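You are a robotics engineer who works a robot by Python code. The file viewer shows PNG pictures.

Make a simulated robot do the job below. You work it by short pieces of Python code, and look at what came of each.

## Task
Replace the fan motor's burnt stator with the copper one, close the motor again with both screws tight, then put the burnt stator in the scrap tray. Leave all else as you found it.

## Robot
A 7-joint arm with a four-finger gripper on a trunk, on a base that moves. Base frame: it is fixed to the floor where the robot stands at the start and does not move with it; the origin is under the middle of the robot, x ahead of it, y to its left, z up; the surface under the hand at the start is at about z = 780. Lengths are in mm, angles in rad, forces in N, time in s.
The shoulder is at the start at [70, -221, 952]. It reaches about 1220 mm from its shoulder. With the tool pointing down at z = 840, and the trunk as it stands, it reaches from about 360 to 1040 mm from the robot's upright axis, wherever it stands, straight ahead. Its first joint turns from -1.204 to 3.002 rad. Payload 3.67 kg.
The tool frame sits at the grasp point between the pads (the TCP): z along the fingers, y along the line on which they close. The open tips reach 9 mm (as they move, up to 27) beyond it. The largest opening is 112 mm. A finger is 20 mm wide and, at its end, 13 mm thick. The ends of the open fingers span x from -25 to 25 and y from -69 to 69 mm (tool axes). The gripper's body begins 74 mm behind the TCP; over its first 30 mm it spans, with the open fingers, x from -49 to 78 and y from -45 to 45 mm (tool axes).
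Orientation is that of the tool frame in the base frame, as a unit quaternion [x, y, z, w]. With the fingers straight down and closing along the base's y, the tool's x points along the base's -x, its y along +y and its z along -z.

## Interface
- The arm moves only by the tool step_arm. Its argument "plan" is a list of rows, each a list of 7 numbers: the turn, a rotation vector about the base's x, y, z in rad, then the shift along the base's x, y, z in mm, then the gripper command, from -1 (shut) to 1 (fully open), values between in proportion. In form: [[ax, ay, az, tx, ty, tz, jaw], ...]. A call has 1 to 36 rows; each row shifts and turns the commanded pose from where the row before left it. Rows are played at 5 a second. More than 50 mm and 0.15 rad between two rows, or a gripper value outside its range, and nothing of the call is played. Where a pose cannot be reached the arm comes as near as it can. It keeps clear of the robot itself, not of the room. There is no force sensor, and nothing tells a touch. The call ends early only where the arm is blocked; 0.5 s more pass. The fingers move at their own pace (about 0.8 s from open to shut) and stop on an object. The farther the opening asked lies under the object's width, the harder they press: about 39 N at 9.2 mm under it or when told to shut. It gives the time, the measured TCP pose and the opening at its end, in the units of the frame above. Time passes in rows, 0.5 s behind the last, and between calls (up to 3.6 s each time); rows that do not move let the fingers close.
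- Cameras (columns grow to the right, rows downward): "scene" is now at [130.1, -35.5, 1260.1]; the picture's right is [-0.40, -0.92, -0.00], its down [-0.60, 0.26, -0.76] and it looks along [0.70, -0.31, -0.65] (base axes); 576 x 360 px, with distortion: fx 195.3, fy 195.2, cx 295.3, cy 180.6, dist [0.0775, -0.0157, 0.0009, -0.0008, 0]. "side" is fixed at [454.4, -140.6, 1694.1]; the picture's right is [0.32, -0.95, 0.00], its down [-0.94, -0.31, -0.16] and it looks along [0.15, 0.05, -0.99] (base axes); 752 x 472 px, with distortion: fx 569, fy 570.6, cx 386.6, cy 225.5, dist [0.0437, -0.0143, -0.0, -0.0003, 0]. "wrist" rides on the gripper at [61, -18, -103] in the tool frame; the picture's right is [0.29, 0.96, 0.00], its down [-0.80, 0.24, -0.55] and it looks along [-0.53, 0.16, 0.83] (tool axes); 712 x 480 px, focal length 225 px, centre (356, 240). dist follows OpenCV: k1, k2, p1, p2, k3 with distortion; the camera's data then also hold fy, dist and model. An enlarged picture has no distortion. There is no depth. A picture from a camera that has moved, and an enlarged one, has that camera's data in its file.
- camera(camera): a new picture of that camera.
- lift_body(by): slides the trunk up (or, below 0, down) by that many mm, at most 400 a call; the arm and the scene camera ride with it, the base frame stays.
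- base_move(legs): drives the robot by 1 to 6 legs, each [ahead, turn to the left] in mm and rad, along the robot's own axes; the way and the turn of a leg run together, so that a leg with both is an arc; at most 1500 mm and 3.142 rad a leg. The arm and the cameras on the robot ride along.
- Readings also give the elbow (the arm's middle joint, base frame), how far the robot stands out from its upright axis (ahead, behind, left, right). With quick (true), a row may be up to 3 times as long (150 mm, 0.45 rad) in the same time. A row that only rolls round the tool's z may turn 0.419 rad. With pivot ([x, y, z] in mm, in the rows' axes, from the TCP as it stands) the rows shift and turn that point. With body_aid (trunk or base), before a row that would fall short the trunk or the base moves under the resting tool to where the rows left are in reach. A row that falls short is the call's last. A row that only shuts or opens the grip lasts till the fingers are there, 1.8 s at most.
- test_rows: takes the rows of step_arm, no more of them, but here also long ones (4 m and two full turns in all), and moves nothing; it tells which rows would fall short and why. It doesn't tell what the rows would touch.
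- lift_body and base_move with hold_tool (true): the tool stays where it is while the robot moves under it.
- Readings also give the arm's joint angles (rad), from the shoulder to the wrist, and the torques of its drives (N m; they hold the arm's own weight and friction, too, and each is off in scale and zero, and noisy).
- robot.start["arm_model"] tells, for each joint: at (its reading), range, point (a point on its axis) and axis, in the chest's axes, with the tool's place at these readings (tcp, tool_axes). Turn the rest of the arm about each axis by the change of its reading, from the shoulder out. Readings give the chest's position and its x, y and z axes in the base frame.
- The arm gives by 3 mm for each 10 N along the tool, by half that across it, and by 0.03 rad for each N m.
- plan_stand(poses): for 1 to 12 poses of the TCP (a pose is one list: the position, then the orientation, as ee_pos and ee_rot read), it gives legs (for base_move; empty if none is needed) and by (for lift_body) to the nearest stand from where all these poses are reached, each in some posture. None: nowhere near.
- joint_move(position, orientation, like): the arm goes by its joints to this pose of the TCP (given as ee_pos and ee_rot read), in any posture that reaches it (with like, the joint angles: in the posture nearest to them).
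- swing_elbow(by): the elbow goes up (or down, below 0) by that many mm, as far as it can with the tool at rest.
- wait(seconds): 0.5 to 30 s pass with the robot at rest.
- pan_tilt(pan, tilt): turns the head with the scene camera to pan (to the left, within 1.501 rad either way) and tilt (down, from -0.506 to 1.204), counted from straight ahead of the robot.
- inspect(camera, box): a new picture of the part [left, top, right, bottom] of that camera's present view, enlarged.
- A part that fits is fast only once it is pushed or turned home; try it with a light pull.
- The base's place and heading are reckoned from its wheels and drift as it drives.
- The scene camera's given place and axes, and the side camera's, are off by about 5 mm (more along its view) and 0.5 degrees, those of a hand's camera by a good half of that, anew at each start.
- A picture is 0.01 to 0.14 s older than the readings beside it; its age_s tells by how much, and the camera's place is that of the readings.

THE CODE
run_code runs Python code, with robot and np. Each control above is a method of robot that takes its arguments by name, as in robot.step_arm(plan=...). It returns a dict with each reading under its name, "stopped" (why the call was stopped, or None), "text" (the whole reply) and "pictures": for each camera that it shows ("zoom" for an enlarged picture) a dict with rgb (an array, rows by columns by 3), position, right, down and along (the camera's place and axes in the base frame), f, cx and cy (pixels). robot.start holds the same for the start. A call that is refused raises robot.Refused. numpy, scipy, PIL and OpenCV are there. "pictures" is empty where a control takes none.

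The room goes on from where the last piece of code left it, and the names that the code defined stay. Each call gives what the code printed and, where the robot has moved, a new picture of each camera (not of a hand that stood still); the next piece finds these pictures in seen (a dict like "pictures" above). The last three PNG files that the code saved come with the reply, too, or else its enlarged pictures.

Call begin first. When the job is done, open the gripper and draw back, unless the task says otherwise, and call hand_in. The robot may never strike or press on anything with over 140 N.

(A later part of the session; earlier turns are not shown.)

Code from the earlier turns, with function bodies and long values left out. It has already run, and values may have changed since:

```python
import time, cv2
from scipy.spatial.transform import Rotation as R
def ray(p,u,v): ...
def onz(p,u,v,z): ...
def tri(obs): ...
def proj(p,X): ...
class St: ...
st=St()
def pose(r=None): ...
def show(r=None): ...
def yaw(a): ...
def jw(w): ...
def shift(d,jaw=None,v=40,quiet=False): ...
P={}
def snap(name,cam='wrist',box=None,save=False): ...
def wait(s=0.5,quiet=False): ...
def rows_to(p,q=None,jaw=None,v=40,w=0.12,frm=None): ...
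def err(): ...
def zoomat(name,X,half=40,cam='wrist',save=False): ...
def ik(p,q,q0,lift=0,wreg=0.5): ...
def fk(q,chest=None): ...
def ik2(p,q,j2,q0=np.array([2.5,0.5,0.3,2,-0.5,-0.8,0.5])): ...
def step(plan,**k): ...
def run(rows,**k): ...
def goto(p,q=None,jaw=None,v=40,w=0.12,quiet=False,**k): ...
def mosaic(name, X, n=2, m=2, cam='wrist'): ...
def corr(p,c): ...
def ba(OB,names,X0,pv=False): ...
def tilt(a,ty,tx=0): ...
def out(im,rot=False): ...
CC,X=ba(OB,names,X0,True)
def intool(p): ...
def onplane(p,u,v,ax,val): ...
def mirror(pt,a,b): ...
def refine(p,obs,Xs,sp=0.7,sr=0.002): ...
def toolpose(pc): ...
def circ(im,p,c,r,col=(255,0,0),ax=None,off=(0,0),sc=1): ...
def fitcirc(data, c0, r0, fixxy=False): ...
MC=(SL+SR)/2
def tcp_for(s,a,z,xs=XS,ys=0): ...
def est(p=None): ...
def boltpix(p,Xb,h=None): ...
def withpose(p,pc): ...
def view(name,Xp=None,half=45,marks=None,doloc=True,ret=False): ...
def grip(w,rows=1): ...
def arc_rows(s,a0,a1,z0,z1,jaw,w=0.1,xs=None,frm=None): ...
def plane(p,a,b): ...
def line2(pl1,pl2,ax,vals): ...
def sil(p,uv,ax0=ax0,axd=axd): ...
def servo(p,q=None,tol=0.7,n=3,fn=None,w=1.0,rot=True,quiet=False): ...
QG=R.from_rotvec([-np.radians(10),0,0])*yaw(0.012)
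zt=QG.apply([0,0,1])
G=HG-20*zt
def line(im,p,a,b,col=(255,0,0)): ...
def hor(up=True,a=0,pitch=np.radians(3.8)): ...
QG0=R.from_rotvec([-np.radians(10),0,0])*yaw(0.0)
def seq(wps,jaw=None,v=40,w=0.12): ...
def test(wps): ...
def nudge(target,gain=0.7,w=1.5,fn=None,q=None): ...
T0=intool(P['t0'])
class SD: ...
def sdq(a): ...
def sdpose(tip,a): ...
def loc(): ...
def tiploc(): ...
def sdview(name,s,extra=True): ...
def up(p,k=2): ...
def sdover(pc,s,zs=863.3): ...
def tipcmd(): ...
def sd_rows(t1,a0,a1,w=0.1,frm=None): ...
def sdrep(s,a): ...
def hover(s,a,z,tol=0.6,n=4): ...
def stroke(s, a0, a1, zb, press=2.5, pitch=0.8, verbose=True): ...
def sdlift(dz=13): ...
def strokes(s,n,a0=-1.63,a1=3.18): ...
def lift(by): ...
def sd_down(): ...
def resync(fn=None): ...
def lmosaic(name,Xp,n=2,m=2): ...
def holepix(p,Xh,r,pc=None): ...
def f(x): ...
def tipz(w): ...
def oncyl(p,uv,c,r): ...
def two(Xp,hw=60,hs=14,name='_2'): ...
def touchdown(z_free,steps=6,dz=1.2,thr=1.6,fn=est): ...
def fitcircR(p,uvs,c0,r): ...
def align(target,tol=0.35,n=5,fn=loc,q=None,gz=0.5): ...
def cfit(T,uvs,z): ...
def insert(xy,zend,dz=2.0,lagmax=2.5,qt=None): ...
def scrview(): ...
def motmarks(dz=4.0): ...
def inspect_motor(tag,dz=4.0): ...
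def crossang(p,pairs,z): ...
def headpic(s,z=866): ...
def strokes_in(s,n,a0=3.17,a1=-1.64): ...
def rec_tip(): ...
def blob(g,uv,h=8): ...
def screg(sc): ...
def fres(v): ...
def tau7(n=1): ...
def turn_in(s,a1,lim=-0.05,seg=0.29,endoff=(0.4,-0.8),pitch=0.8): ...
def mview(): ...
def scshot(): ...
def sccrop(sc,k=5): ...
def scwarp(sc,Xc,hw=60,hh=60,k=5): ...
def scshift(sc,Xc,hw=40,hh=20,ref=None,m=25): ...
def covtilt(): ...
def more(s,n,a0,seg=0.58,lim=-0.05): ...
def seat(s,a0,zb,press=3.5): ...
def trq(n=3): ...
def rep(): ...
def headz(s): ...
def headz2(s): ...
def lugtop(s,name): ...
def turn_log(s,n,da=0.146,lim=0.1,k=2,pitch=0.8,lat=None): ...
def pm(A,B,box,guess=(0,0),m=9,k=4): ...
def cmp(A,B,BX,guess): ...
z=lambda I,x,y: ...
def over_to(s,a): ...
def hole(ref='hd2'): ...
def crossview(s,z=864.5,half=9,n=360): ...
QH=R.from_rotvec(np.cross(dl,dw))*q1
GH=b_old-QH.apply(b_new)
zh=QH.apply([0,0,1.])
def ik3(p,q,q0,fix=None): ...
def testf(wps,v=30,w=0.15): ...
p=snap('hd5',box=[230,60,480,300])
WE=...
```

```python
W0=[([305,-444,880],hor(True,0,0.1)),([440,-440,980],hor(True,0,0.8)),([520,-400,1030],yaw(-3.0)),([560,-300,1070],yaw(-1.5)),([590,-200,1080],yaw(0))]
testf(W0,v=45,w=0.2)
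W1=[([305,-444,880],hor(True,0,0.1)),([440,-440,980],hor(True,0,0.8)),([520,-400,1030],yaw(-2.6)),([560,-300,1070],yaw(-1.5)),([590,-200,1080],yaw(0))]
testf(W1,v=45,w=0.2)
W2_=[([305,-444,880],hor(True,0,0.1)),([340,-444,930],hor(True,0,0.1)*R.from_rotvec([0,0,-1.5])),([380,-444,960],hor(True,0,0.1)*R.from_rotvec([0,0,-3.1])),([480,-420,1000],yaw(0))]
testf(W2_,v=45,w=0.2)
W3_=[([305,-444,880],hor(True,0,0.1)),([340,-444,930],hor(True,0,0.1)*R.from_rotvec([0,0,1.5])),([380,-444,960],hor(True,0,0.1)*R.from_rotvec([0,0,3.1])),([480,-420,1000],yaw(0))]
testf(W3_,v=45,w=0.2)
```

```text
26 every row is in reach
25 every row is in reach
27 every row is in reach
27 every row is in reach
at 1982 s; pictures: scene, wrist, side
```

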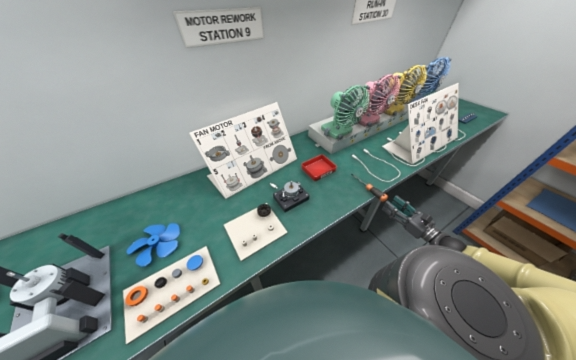

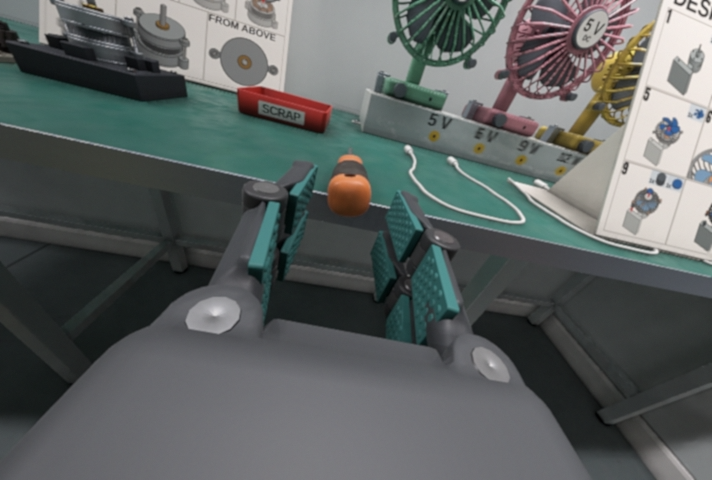

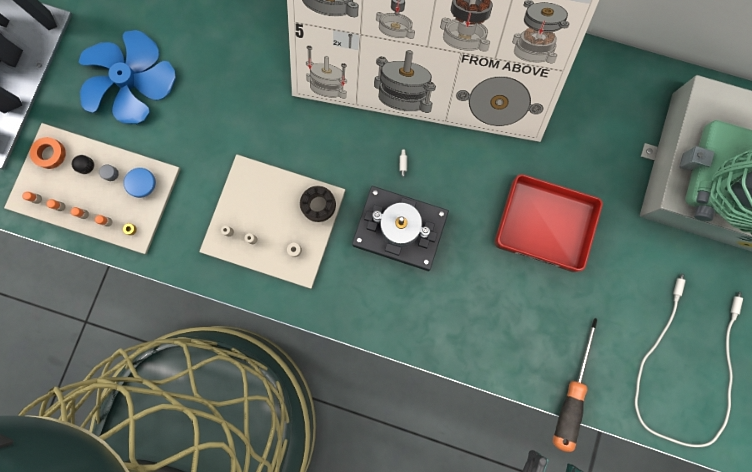

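```python
for p,q in W0: goto(p,q,v=12,w=0.07)
lift(-130);wait(1);print(st.last['text'])
```

```text
t 1984.5 pos [ 304.4 -443.6  881. ] z-axis [0.996, -0.001, -0.095] y-axis [-0.001, -1.0, -0.001] w 47.7 stopped None
  q [1.541, 2.44, 0.909, 2.182, 0.874, -0.476, 0.239] tau [-15.68, 0.81, 10.49, 4.85, -0.09, -1.63, -0.29] elbow [-311.4, -356.2, 1169.8]
t 1988.1 pos [ 438.8 -438.4  981.2] z-axis [0.695, -0.003, -0.719] y-axis [-0.004, -1.0, 0.0] w 47.7 stopped None
  q [0.702, 2.246, 1.895, 2.258, 1.506, 0.19, 0.281] tau [1.08, 33.82, 9.74, -4.14, -0.39, -1.11, -0.38] elbow [-110.1, -425.2, 1413.1]
t 1991.2 pos [ 520.9 -402.9 1030.6] z-axis [0.002, 0.002, -1.0] y-axis [0.142, -0.99, -0.002] w 47.7 stopped None
  q [0.632, 1.752, 2.559, 2.0, 1.716, 1.564, 0.195] tau [15.51, 40.04, 12.31, -2.56, 0.01, -0.39, -0.36] elbow [53.1, -507.2, 1259.8]
t 1996.1 pos [ 560.8 -300.3 1070.9] z-axis [0.0, 0.0, -1.0] y-axis [0.997, 0.075, 0.0] w 47.7 stopped None
  q [0.955, 1.489, 2.431, 2.033, 1.639, 1.81, -1.098] tau [21.83, 26.95, 11.89, -1.53, -0.31, 0.05, -0.32] elbow [142.9, -508.4, 1175.8]
t 2000.9 pos [ 589.9 -201.9 1082. ] z-axis [-0.0, 0.002, -1.0] y-axis [-0.004, 1.0, 0.002] w 47.7 stopped None
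  q [1.318, 1.333, 2.082, 2.073, 1.648, 1.831, -2.395] tau [26.94, 9.47, 12.14, -1.92, -0.13, 0.06, -0.38] elbow [227.2, -488.6, 1178.4]
  err pos [ 0.8 -1.6  1.1] rot(mrad) [ 4.  0. -0.]
t 2005.0 pos [ 590.8 -201.6  951. ] z-axis [0.0, 0.004, -1.0] y-axis [0.0, 1.0, 0.004] w 47.7 stopped None
  q [1.335, 1.335, 2.065, 2.072, 1.651, 1.827, -2.395] tau [26.22, 8.03, 13.0, -0.55, -0.28, 0.16, -0.4] elbow [226.7, -492.1, 1045.5]
t: 2005.0
ee_pos: [590.8, -201.6, 951.0]
ee_rot: [0.0, 1.0, 0.002, 0.0]
gripper_width: 47.7
joint angles: [1.335, 1.335, 2.065, 2.072, 1.651, 1.827, -2.395]
joint torques: [26.22, 8.03, 13.0, -0.55, -0.28, 0.16, -0.4]
elbow: [226.7, -492.1, 1045.5]
trunk travel left (down, up): [-516.0, 324.0]
robot x, y, heading: [-7.4, 226.9, 0.016]
stands out: [654.0, 280.0, 300.0, 808.0]
chest position: [-7.7, 225.0, 1065.3]
chest axes: [[0.9999, 0.0149, -0.0002], [-0.0149, 0.9999, 0.0007], [0.0002, -0.0007, 1.0]]
head pan, tilt: [-0.6, 0.799]
at 2005 s; pictures: scene, wrist, side
```

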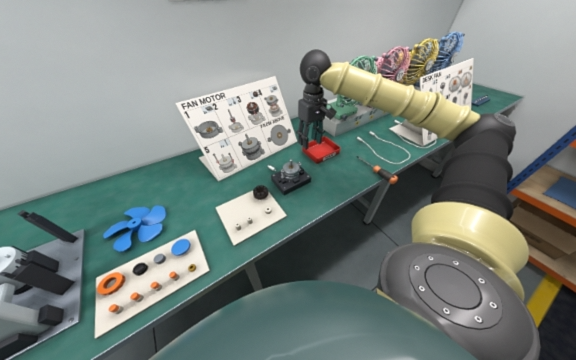

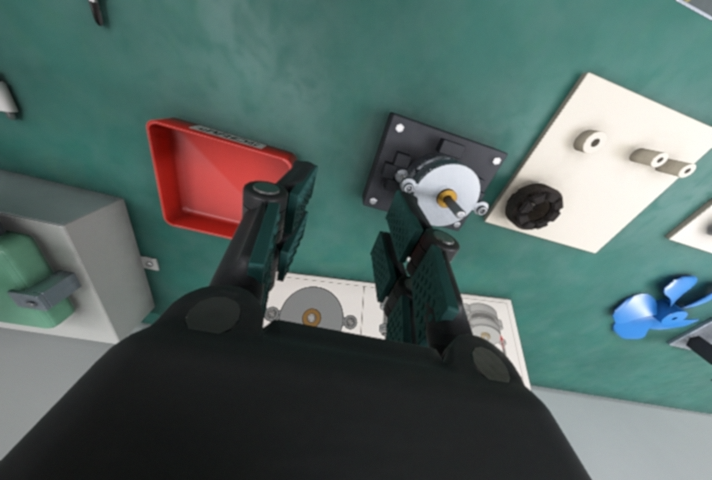

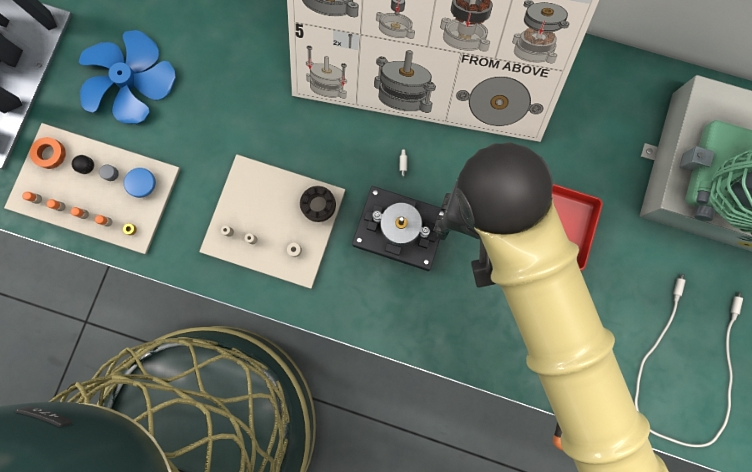

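```python
goto([560,-230,1090],yaw(0),v=15)
x,r_=ik3(np.array([560,-230,1090.]),yaw(0),np.array([2.3,1.1,0.9,2.0,-1.2,-1.5,0.7]),(2,0.9));print(x,r_,np.round(fk(x)[2]))
q0=np.array(st.last['joint angles'])
for t in np.linspace(0,1,9): a,b,pts=fk(q0+(x-q0)*t);print(np.round(a),np.round(pts[3]),np.round(pts[5]))
```

```text
t 2007.5 pos [ 559.8 -231.7 1092.4] z-axis [0.0, 0.006, -1.0] y-axis [0.0, 1.0, 0.006] w 47.7 stopped None
  q [1.573, 1.351, 2.072, 2.018, 1.805, 2.018, -2.407] tau [26.03, -0.76, 11.38, -2.92, -0.27, 0.14, -0.35] elbow [217.2, -492.1, 1100.9]
[ 2.6   1.33  0.9   2.02 -1.23 -1.78  0.67] 6.18924171909739e-07 [[  65.   90. 1080.]
 [  66.    4. 1080.]
 [  87. -147. 1113.]
 [ 172. -492. 1200.]
 [ 309. -428. 1244.]
 [ 560. -230. 1312.]
 [ 560. -230. 1257.]]
[ 560. -232. 1093.] [ 218. -494. 1098.] [ 560. -233. 1314.]
[ 686. -227. 1131.] [ 219. -493. 1112.] [ 563. -224. 1315.]
[ 769. -217. 1229.] [ 218. -492. 1126.] [ 565. -218. 1315.]
[ 783. -171. 1335.] [ 215. -492. 1140.] [ 567. -214. 1316.]
[ 739.  -91. 1385.] [ 210. -491. 1154.] [ 567. -212. 1315.]
[ 675.  -22. 1346.] [ 203. -491. 1167.] [ 567. -213. 1315.]
[ 623.  -15. 1240.] [ 194. -491. 1179.] [ 565. -216. 1314.]
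[ 591.  -94. 1134.] [ 184. -491. 1190.] [ 563. -222. 1313.]
[ 560. -230. 1090.] [ 172. -492. 1200.] [ 560. -230. 1312.]
at 2007 s; pictures: scene, wrist, side
```

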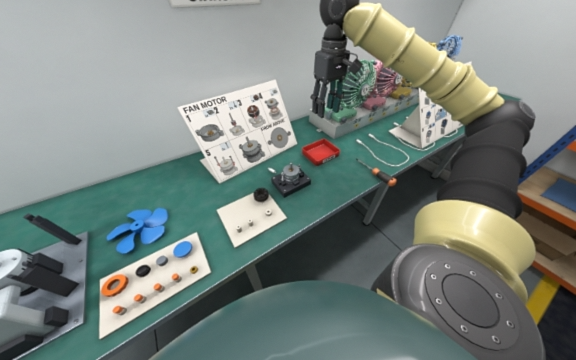

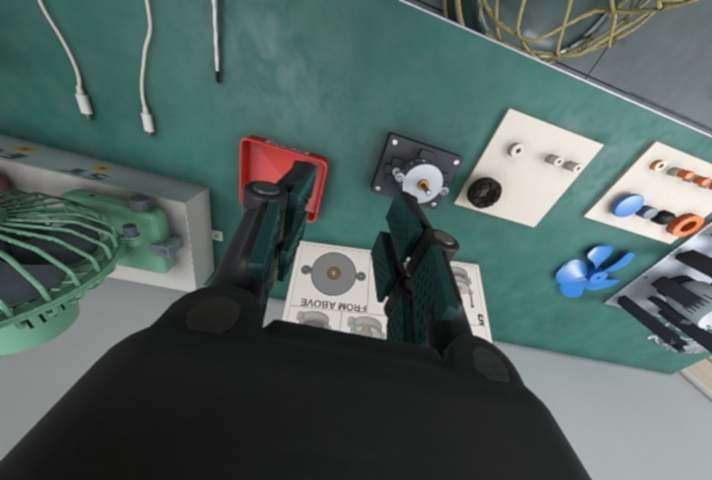

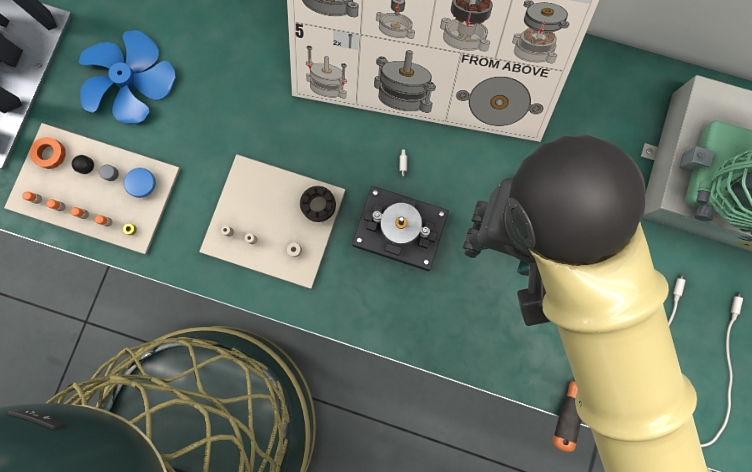

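```python
try:
    r=robot.joint_move(position=[560.,-230.,1090.],orientation=[float(v) for v in yaw(0).as_quat()],like=[float(v) for v in x]);st.last=r;print(r['text']);st.cmd=(np.array([560,-230,1090.]),yaw(0))
except robot.Refused as e: print('refused',e)
```

```text
t: 2016.7
ee_pos: [560.5, -230.0, 1088.4]
ee_rot: [-0.002, 1.0, 0.002, 0.002]
gripper_width: 47.7
joint angles: [2.625, 1.326, 0.871, 2.025, -1.223, -1.77, 0.66]
joint torques: [23.38, -36.38, 11.45, -4.57, -0.26, -0.06, -0.55]
elbow: [166.0, -489.3, 1201.9]
trunk travel left (down, up): [-529.0, 311.0]
robot x, y, heading: [-7.4, 226.9, 0.014]
stands out: [619.0, 280.0, 300.0, 810.0]
chest position: [-7.5, 224.3, 1080.4]
chest axes: [[0.9999, 0.0148, 0.0], [-0.0148, 0.9999, 0.0008], [0.0, -0.0008, 1.0]]
head pan, tilt: [-0.6, 0.799]
at 2017 s; pictures: scene, wrist, side
```

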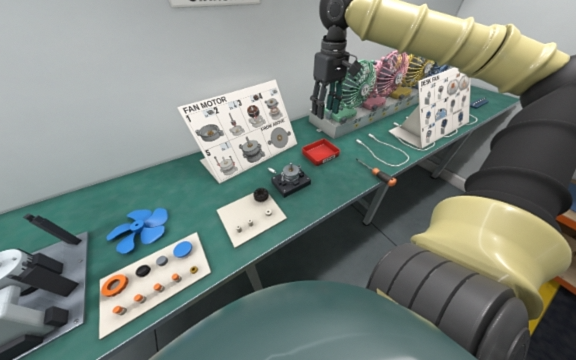

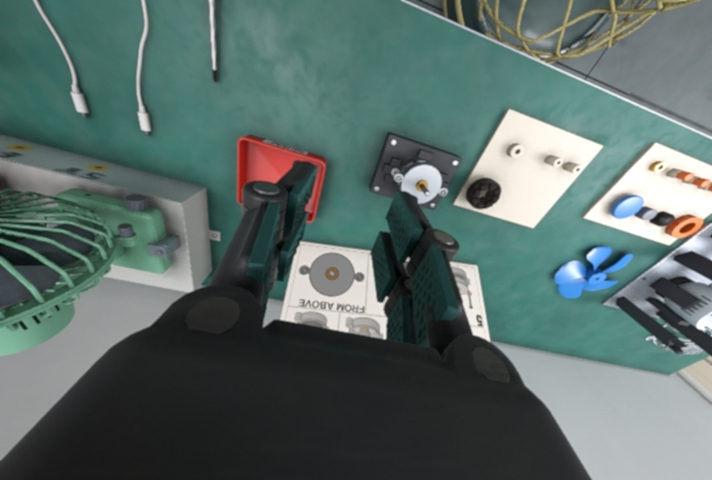

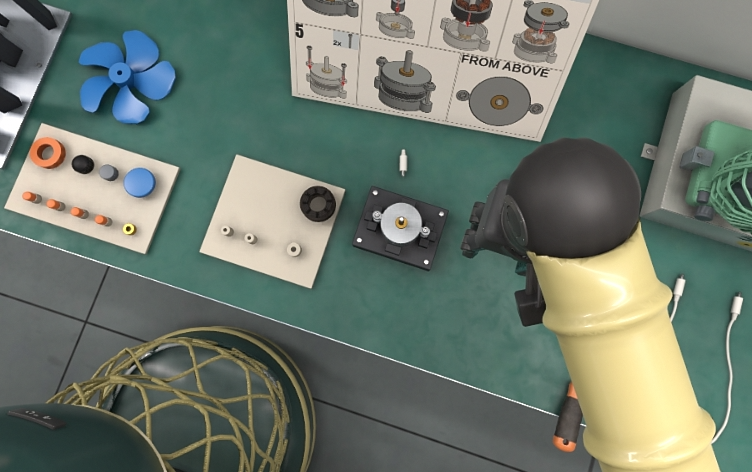

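```python
lift(-28);resync()
goto([590,-150,1000],yaw(0),jaw=1,v=15,quiet=True)
inspect_motor('fin',dz=0)
p=P['c10'];pc=corr(p,CC);c=proj(pc,np.r_[MC,850]).astype(int);out(p['rgb'][max(0,c[1]-380):c[1]+380,max(0,c[0]-500):c[0]+500])
```

```text
err pos [ 0.9 -0.6  0.4] rot(mrad) [ 2.  0. -2.]
resync [ 0.3  -0.27 -0.02]
resync [-0.7   1.14  0.54]
fin0 [-0.  0. -0.] ABCD 0.43
t 2026.3 pos [ 565.9 -114.3  909.2] z-axis [0.409, -0.004, -0.913] y-axis [0.003, 1.0, -0.003] w 111.3 stopped None
  q [2.48, 1.337, 0.74, 2.405, -1.768, -1.262, 1.066] tau [21.75, -30.85, 10.55, -3.45, -0.77, 0.28, -0.52] elbow [184.3, -493.1, 1148.3]
fin1 [ 1.04 -2.13  0.35] AB 0.16
t 2029.7 pos [ 592.4 -112.7  945.6] z-axis [0.004, 0.002, -1.0] y-axis [-0.002, 1.0, 0.002] w 111.3 stopped None
  q [2.431, 1.126, 0.799, 2.129, -1.269, -1.426, 0.86] tau [29.07, -26.62, 12.01, -5.29, -0.22, 0.03, -0.37] elbow [252.0, -450.5, 1222.8]
at 2030 s; pictures: scene, wrist, side, v0166.png, v0167.png, v0168.png
```

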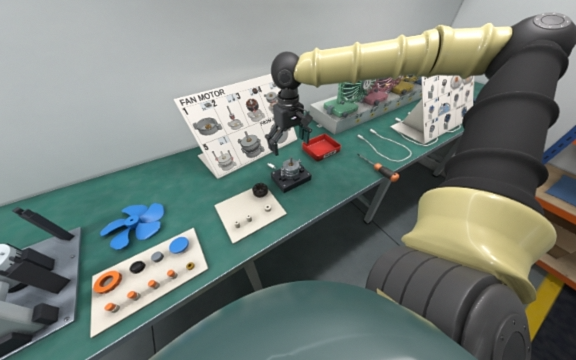

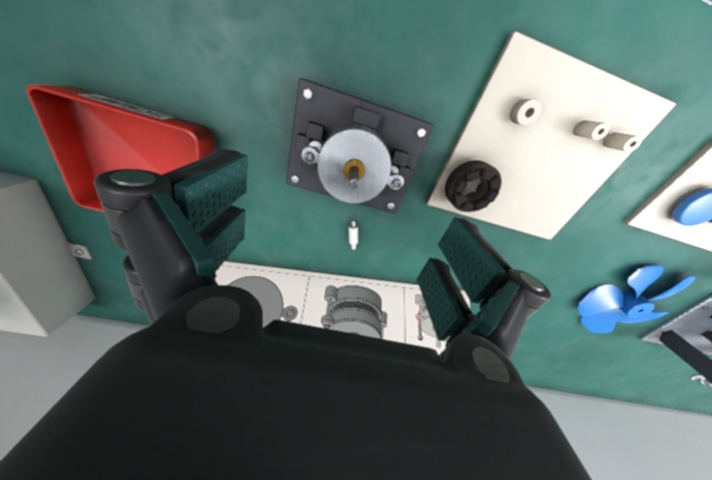

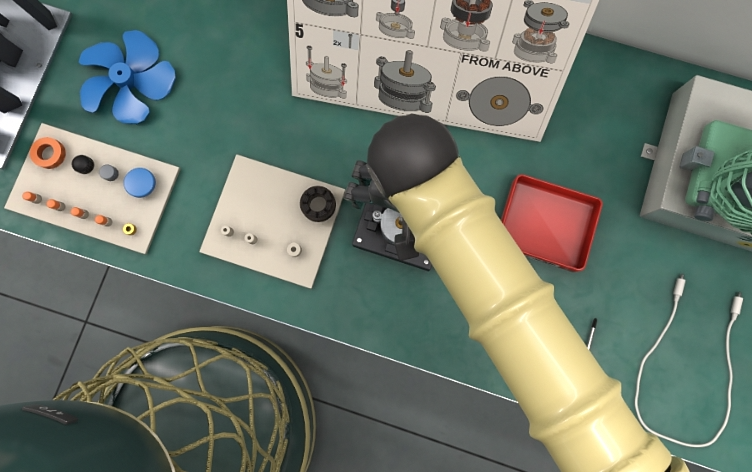

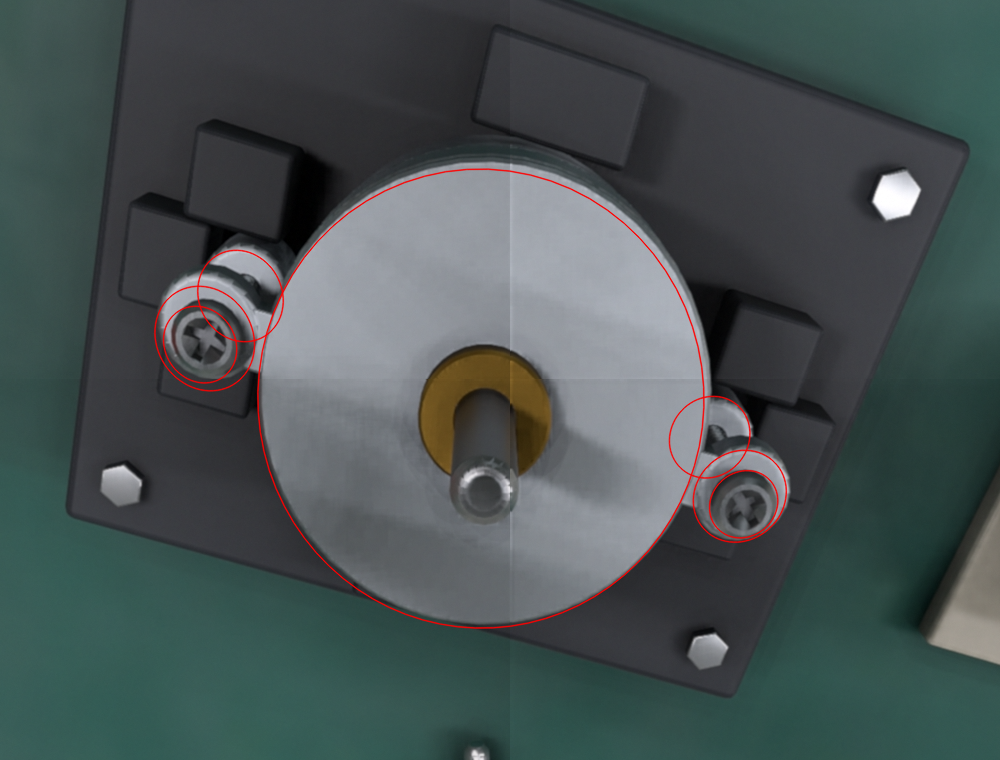

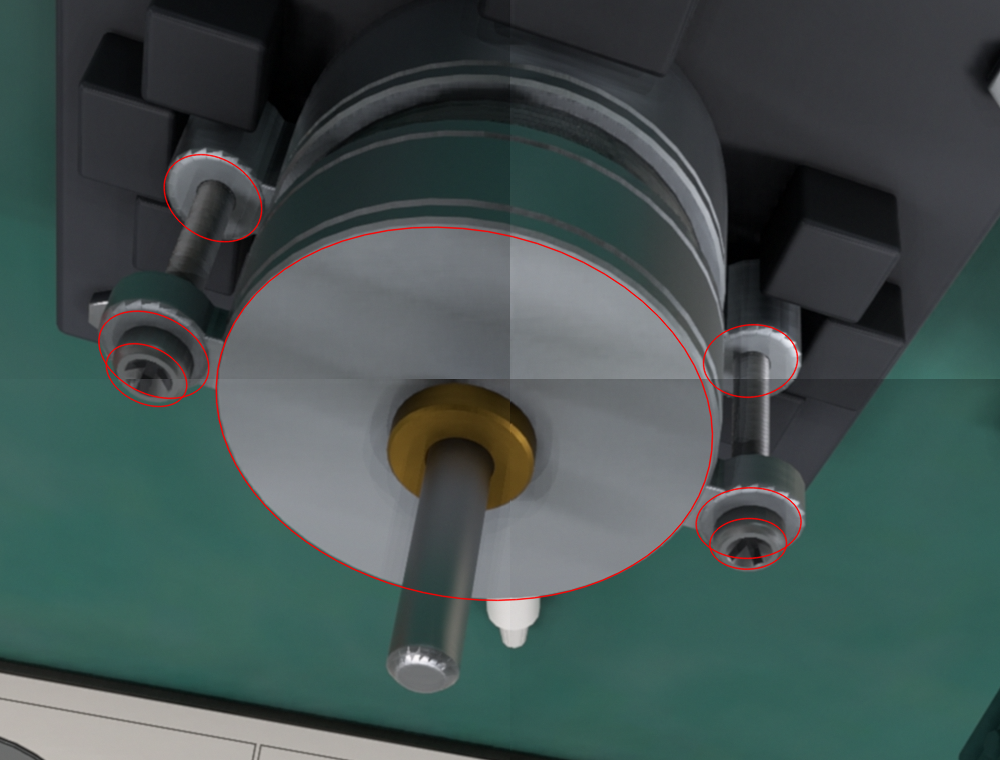

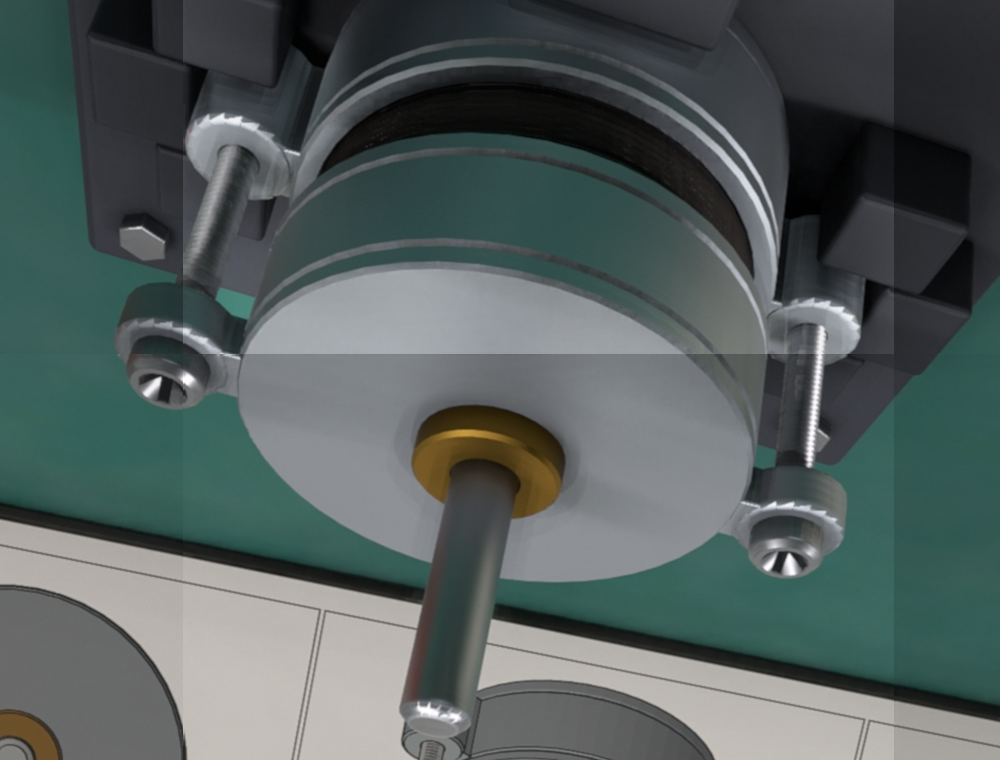

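```python
goto([520,-300,960],yaw(0),v=15,quiet=True)
goto([420,-440,930],yaw(0),v=15);wait(1.5,True);resync()
p=snap('sdE',box=[200,40,520,300]);pc=corr(p,CC);im=p['rgb'].copy()
a_,b_=np.array([342,-444.5,799.6]),np.array([548,-446.9,785])
for t,r in [(0,2),(0.2,2),(0.5,2),(1,2)]: circ(im,pc,a_+(b_-a_)*t,r)
out(cv2.resize(im,None,fx=1.5,fy=1.5,interpolation=cv2.INTER_CUBIC))
```

```text
t 2036.7 pos [ 421.6 -441.4  931.4] z-axis [0.004, 0.0, -1.0] y-axis [-0.002, 1.0, -0.0] w 111.3 stopped None
  q [2.15, 1.871, 1.351, 2.07, -1.562, -1.943, 0.234] tau [8.62, -28.81, 11.58, -0.69, -0.19, 0.11, -0.32] elbow [-23.7, -501.6, 979.3]
resync [ 1.07 -0.75  0.51]
at 2038 s; pictures: scene, wrist, side, v0169.png
```

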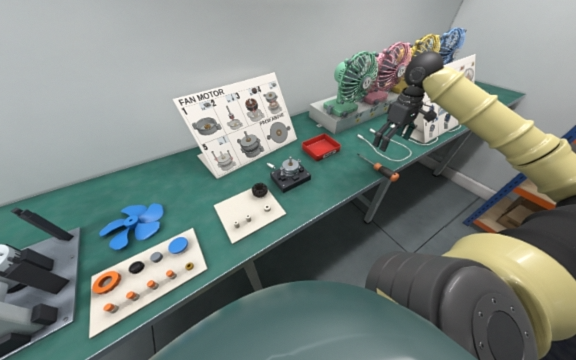

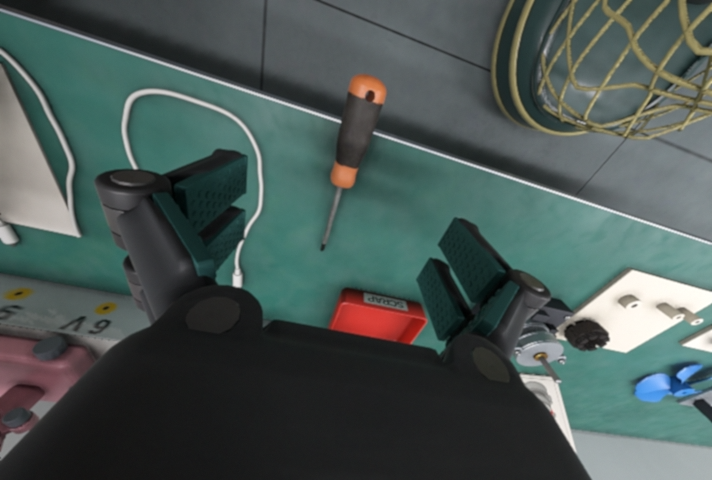

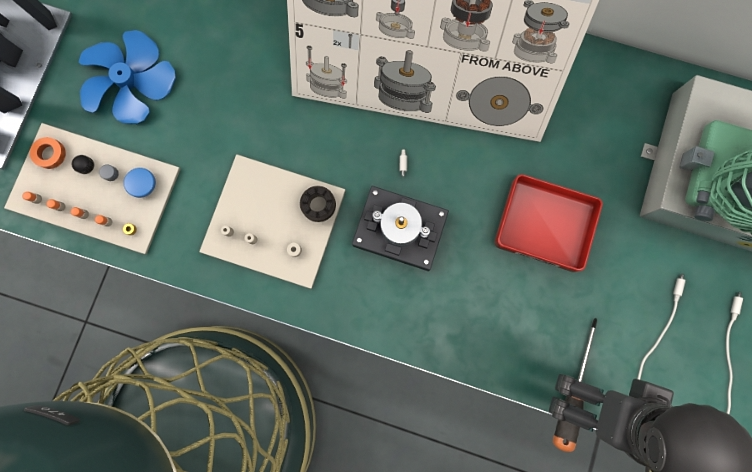

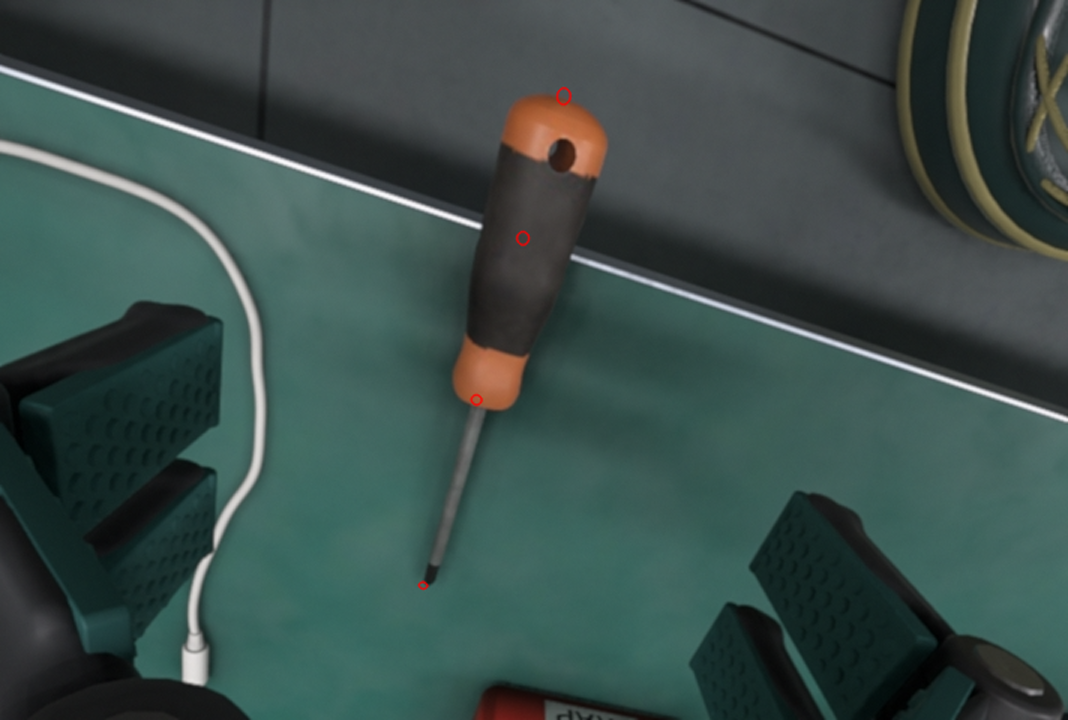

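```python
GE=np.array([383,-440.4,816.]);ztv=QG0.apply([0,0,1.])
WR=[(GE-60*ztv,QG0),(GE,QG0),(GE-60*ztv,QG0),([440,-560,885],QG0),([452,-677,870],QG),(G-30*ztv,QG),(G,QG)]
testf(WR,v=25)
goto(GE-60*ztv,QG0,jaw=jw(48),v=12,w=0.05);nudge(GE-60*ztv,0.7,q=QG0)
shift(35*ztv,v=5,quiet=True);nudge(GE-25*ztv,0.7,q=QG0);nudge(GE-25*ztv,0,q=QG0)
out(snap('sdE2',box=[230,100,480,330])['rgb']);out(zoomat('_s',GE,22,'scene')['rgb'])
```

```text
24 every row is in reach
t 2040.6 pos [ 383.3 -429.8  875. ] z-axis [-0.002, -0.171, -0.985] y-axis [-0.0, 0.985, -0.171] w 47.5 stopped None
  q [2.004, 1.958, 1.36, 2.222, -1.756, -1.868, 0.248] tau [3.8, -21.54, 11.31, -0.35, -0.43, -0.07, -0.36] elbow [-72.4, -490.3, 976.7]
  err [ 0.88 -1.49  0.13] [3.04 1.59 0.7 ]
  err [-0.11 -0.8   0.11] [1.92 1.43 0.45]
  err [ 0.59  0.56 -0.04] [3.05 1.48 0.29]
at 2048 s; pictures: scene, wrist, side, v0170.png, v0171.png
```

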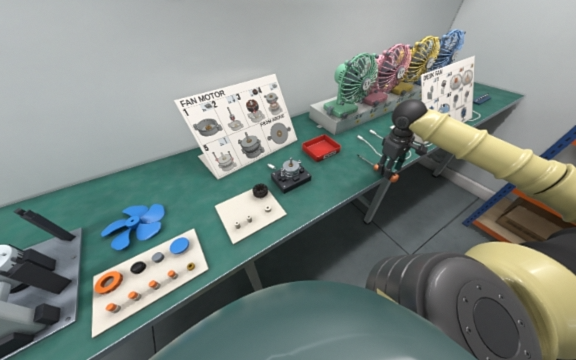

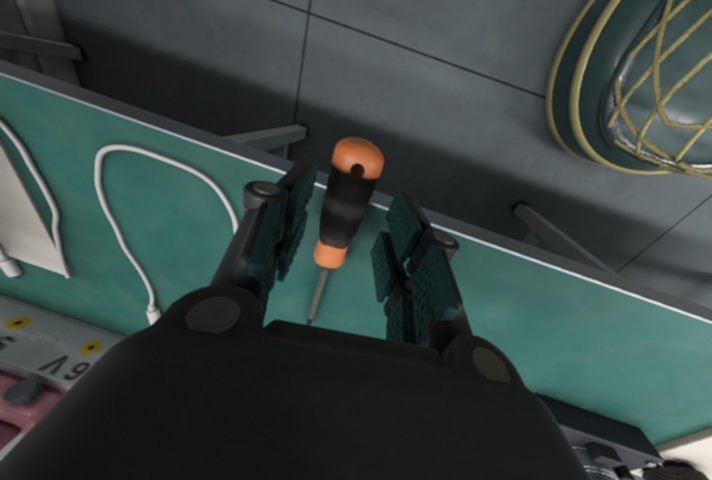

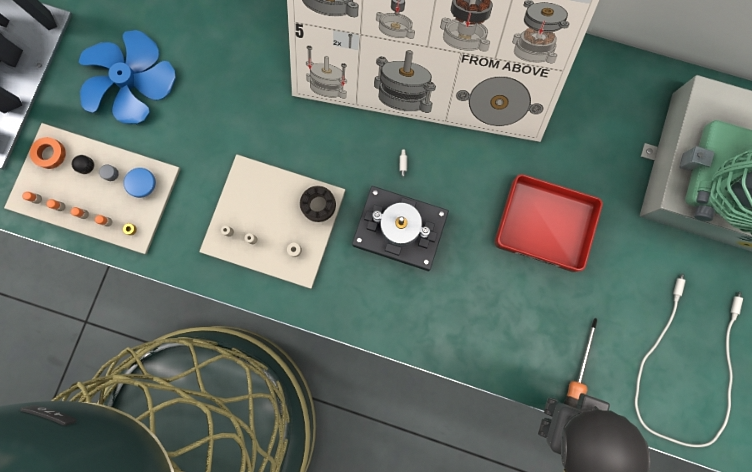

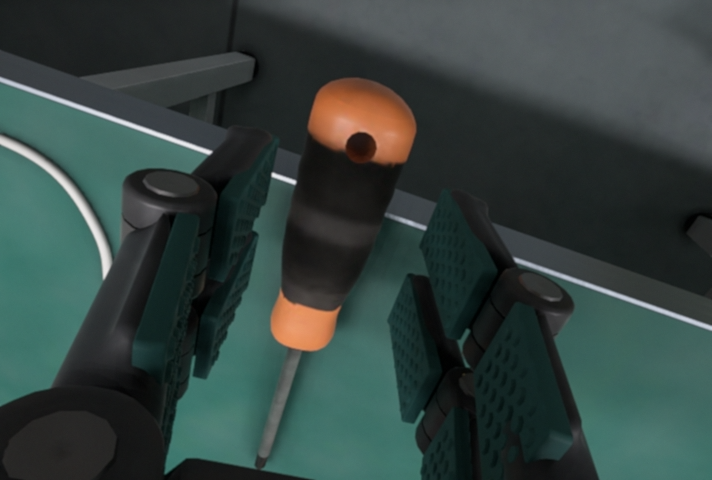

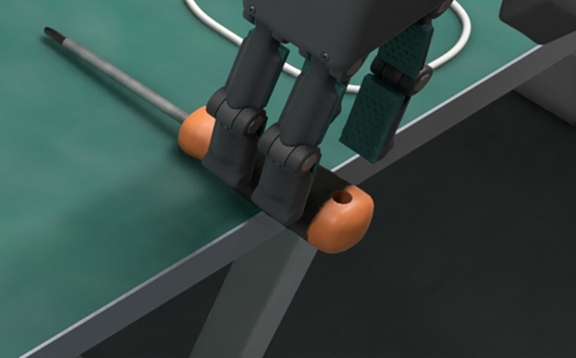

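```python
shift(25*ztv,v=3,quiet=True);nudge(GE,0.6,q=QG0);nudge(GE,0,q=QG0)
grip(36);grip(26);grip(10);wait(1);eG=est()[0];print(eG)
i1=snap('sdE3',box=[230,100,480,330])['rgb']
shift(-20*ztv,v=2.5);wait(1,True)
out(np.hstack([i1,snap('sdE4',box=[230,100,480,330])['rgb']]));out(zoomat('_s',GE,22,'scene')['rgb'])
```

```text
err [-0.34  0.26  0.64] [-1.36 -6.   -0.03]
  err [-0.06  0.36  0.33] [-1.37 -5.82 -0.04]
t 2057.6 pos [ 383.4 -440.9  815.3] z-axis [-0.004, -0.175, -0.985] y-axis [-0.002, 0.985, -0.175] w 32.0 stopped None
  q [1.946, 1.981, 1.262, 2.206, -1.838, -1.735, 0.234] tau [4.14, -18.25, 12.1, 1.41, -0.45, -0.01, -0.37] elbow [-88.9, -487.0, 984.9]
[ 382.93 -440.2   815.6 ]
t 2059.7 pos [ 383.2 -437.   835.9] z-axis [-0.004, -0.175, -0.985] y-axis [-0.002, 0.985, -0.175] w 32.0 stopped None
  q [1.955, 1.976, 1.299, 2.215, -1.812, -1.775, 0.239] tau [4.89, -19.61, 12.28, 1.07, -0.47, -0.06, -0.35] elbow [-83.6, -489.8, 984.0]
at 2061 s; pictures: scene, wrist, side, v0172.png, v0173.png
```

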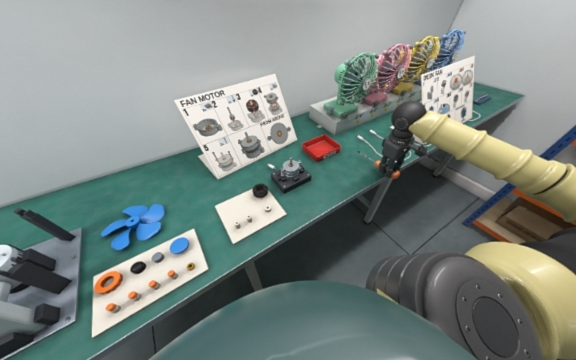

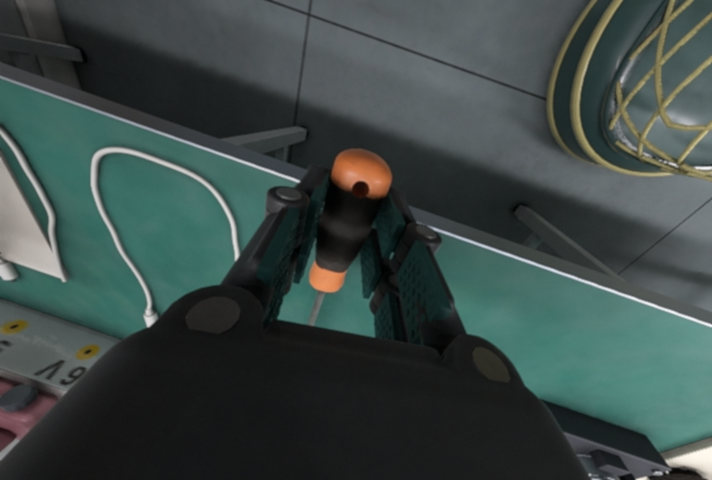

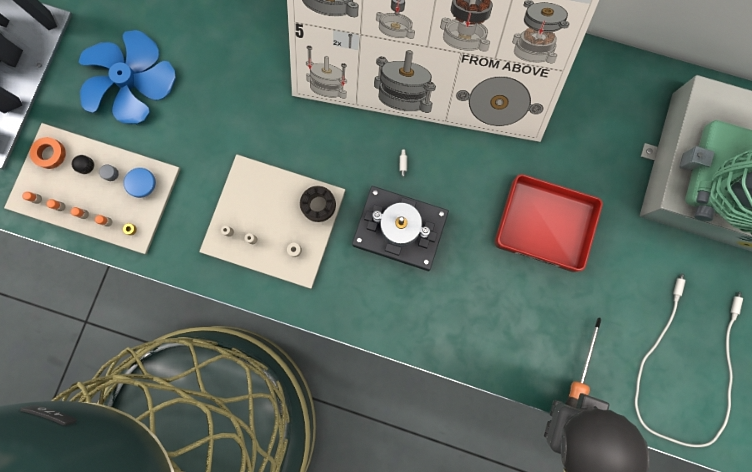

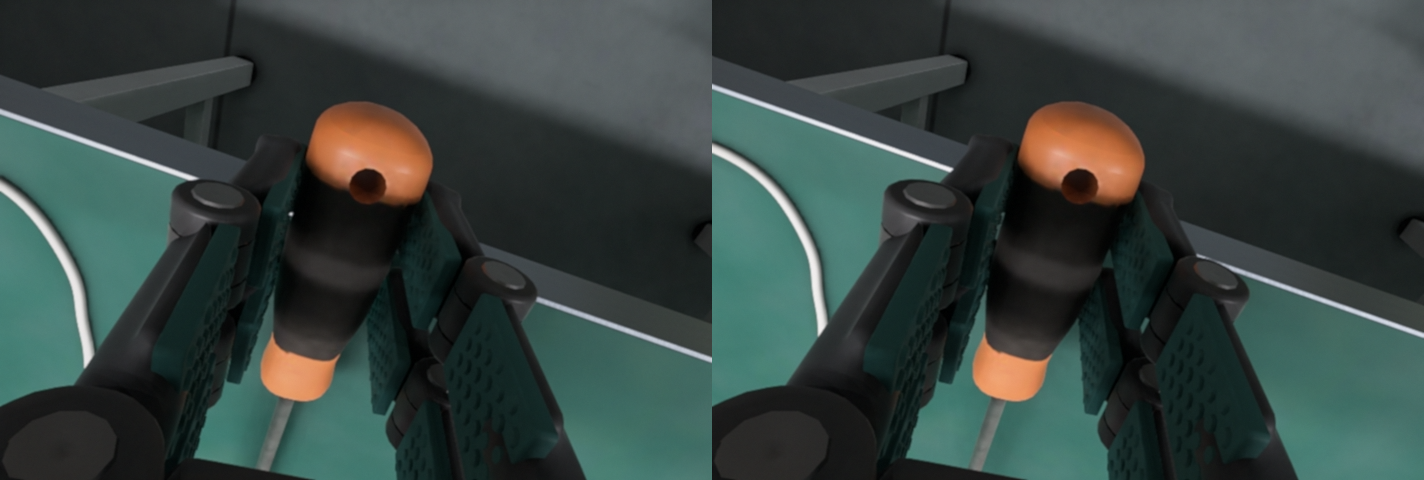

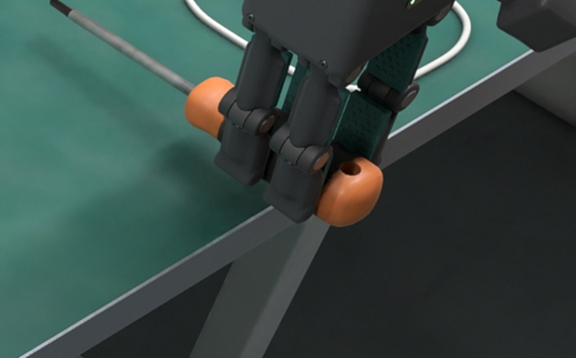

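```python
shift(-45*ztv,v=8,quiet=True)
goto([440,-560,885],QG0,v=12)
goto([452,-677,870],QG,v=10);wait(1.5,True);resync()
p=snap('home',box=[120,60,520,330]);pc=corr(p,CC);im=p['rgb'].copy()
a_,b_=np.array([412,-713.3,783]),np.array([617,-710.8,783])
for t,r in [(0.08,15),(0.2,15),(0.45,10),(0.7,3),(1,3)]: circ(im,pc,a_+(b_-a_)*t,r)
out(im);out(P['h0']['rgb']);out(zoomat('_s',G+[40,0,0],40,'scene')['rgb'])
```

```text
t 2066.0 pos [ 440.1 -560.4  888.1] z-axis [0.0, -0.177, -0.984] y-axis [0.0, 0.984, -0.177] w 32.0 stopped None
  q [1.955, 1.861, 1.405, 1.918, -1.803, -1.806, 0.033] tau [9.15, -21.64, 14.0, 0.78, -0.49, 0.0, -0.35] elbow [-29.0, -502.8, 1011.2]
t 2068.9 pos [ 450.8 -678.3  872.1] z-axis [0.001, -0.173, -0.985] y-axis [-0.006, 0.985, -0.173] w 32.0 stopped None
  q [1.943, 1.819, 1.398, 1.66, -1.845, -1.735, -0.185] tau [11.15, -22.37, 14.14, 1.62, -0.58, 0.01, -0.39] elbow [-11.5, -509.1, 1018.0]
resync [-1.24 -1.06  2.15]
at 2070 s; pictures: scene, wrist, side, v0174.png, v0175.png, v0176.png
```

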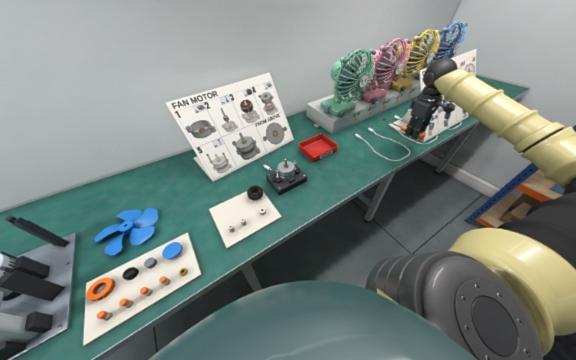

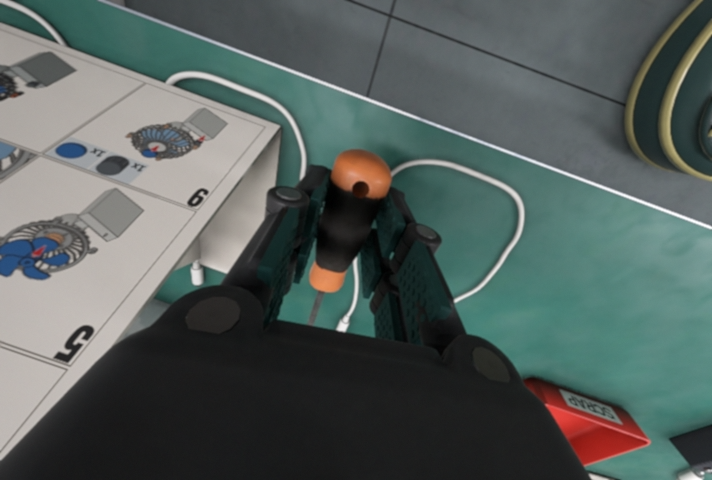

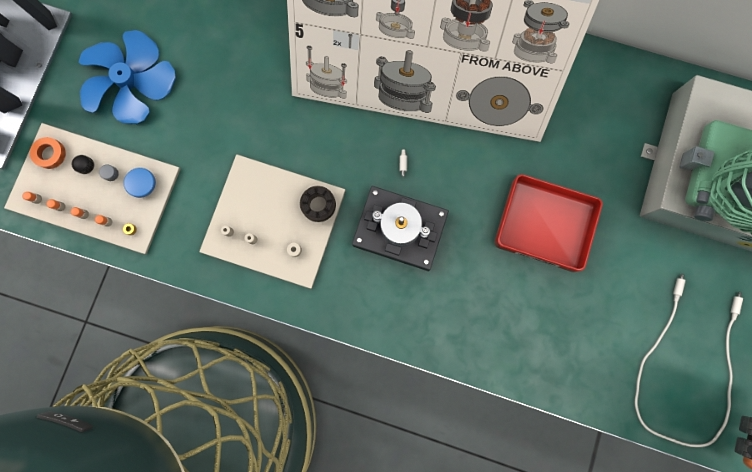

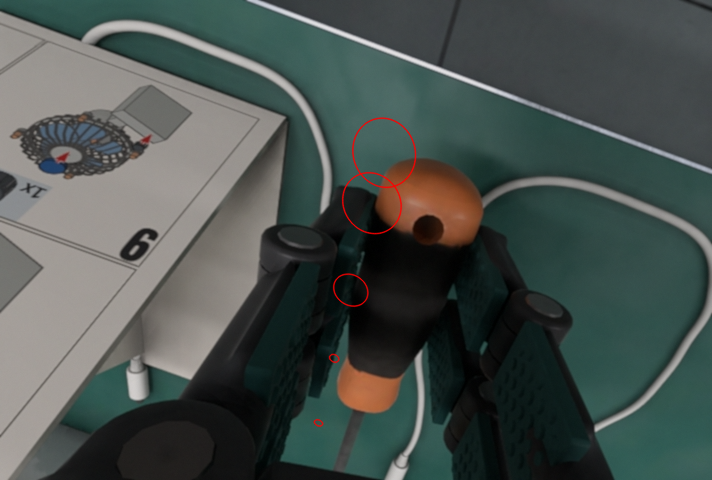

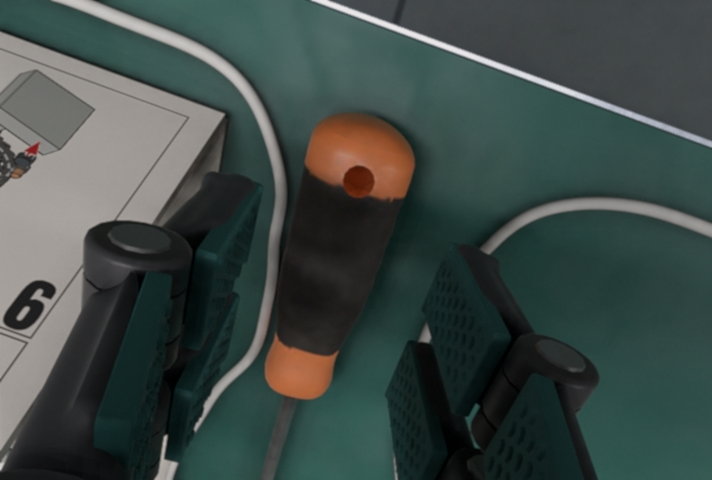

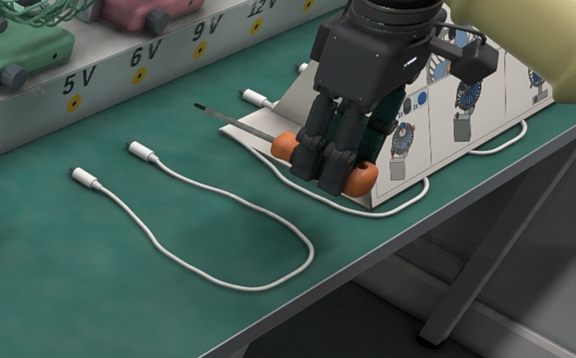

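```python
G2=G+[0,3,0]
goto(G2-35*ztv,QG,v=5);nudge(G2-35*ztv,0.7,q=QG)
shift(28*ztv,v=3,quiet=True);nudge(G2-7*ztv,0.6,q=QG)
for i in range(9):
    T=trq(2);e,q=est()[:2];print(e-G2,'cmd',st.cmd[0][2]-G2[2],T)
    if i==0: T0=T
    if e[2]<G2[2]-0.8 or T[1]-T0[1]>3.0: break
    shift([0,0,-1.4],quiet=True)
out(np.hstack([P['h2']['rgb'],snap('home2',box=[196,100,526,322])['rgb']]));out(zoomat('_s',G+[40,0,0],25,'scene')['rgb'])
```

```text
t 2072.2 pos [ 453.6 -700.8  850.3] z-axis [-0.001, -0.175, -0.985] y-axis [-0.014, 0.984, -0.175] w 32.0 stopped None
  q [1.93, 1.813, 1.372, 1.611, -1.852, -1.682, -0.225] tau [10.69, -23.02, 14.26, 2.13, -0.41, 0.09, -0.44] elbow [-7.3, -509.2, 1019.0]
  err [ 1.77 -0.31 -0.12] [-1.88 -0.28  1.95]
  err [-0.15 -0.08 -0.26] [-1.34  0.84  2.24]
[0.53 0.74 6.12] cmd 7.137711448479877 [ 10.02 -20.48  13.71   1.58  -0.54   0.1   -0.44]
[-0.66  0.59  4.06] cmd 5.7377114484798994 [ 10.63 -21.65  13.38   1.58  -0.52   0.12  -0.34]
[-0.52  0.5   2.5 ] cmd 4.337711448479922 [ 10.78 -21.41  13.85   1.27  -0.53   0.08  -0.43]
[-0.58  0.82  1.65] cmd 2.937711448479945 [ 10.8  -21.01  14.01   1.6   -0.48   0.1   -0.4 ]
[-0.79  0.27 -0.24] cmd 1.5377114484799677 [ 10.37 -21.54  13.28   1.59  -0.53   0.1   -0.4 ]
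[-0.64  1.15  0.  ] cmd 0.1377114484799904 [  7.96 -19.34  11.72   1.11  -0.22  -0.4   -0.35]
[-0.77  1.37 -0.05] cmd -1.2622885515199869 [  7.86 -20.87  11.5    1.69   0.16  -0.09  -0.43]
[-1.07  1.21 -0.84] cmd -2.662288551519964 [  8.49 -22.39  11.36   1.82   0.36   0.53  -0.55]
at 2091 s; pictures: scene, wrist, side, v0177.png, v0178.png
```

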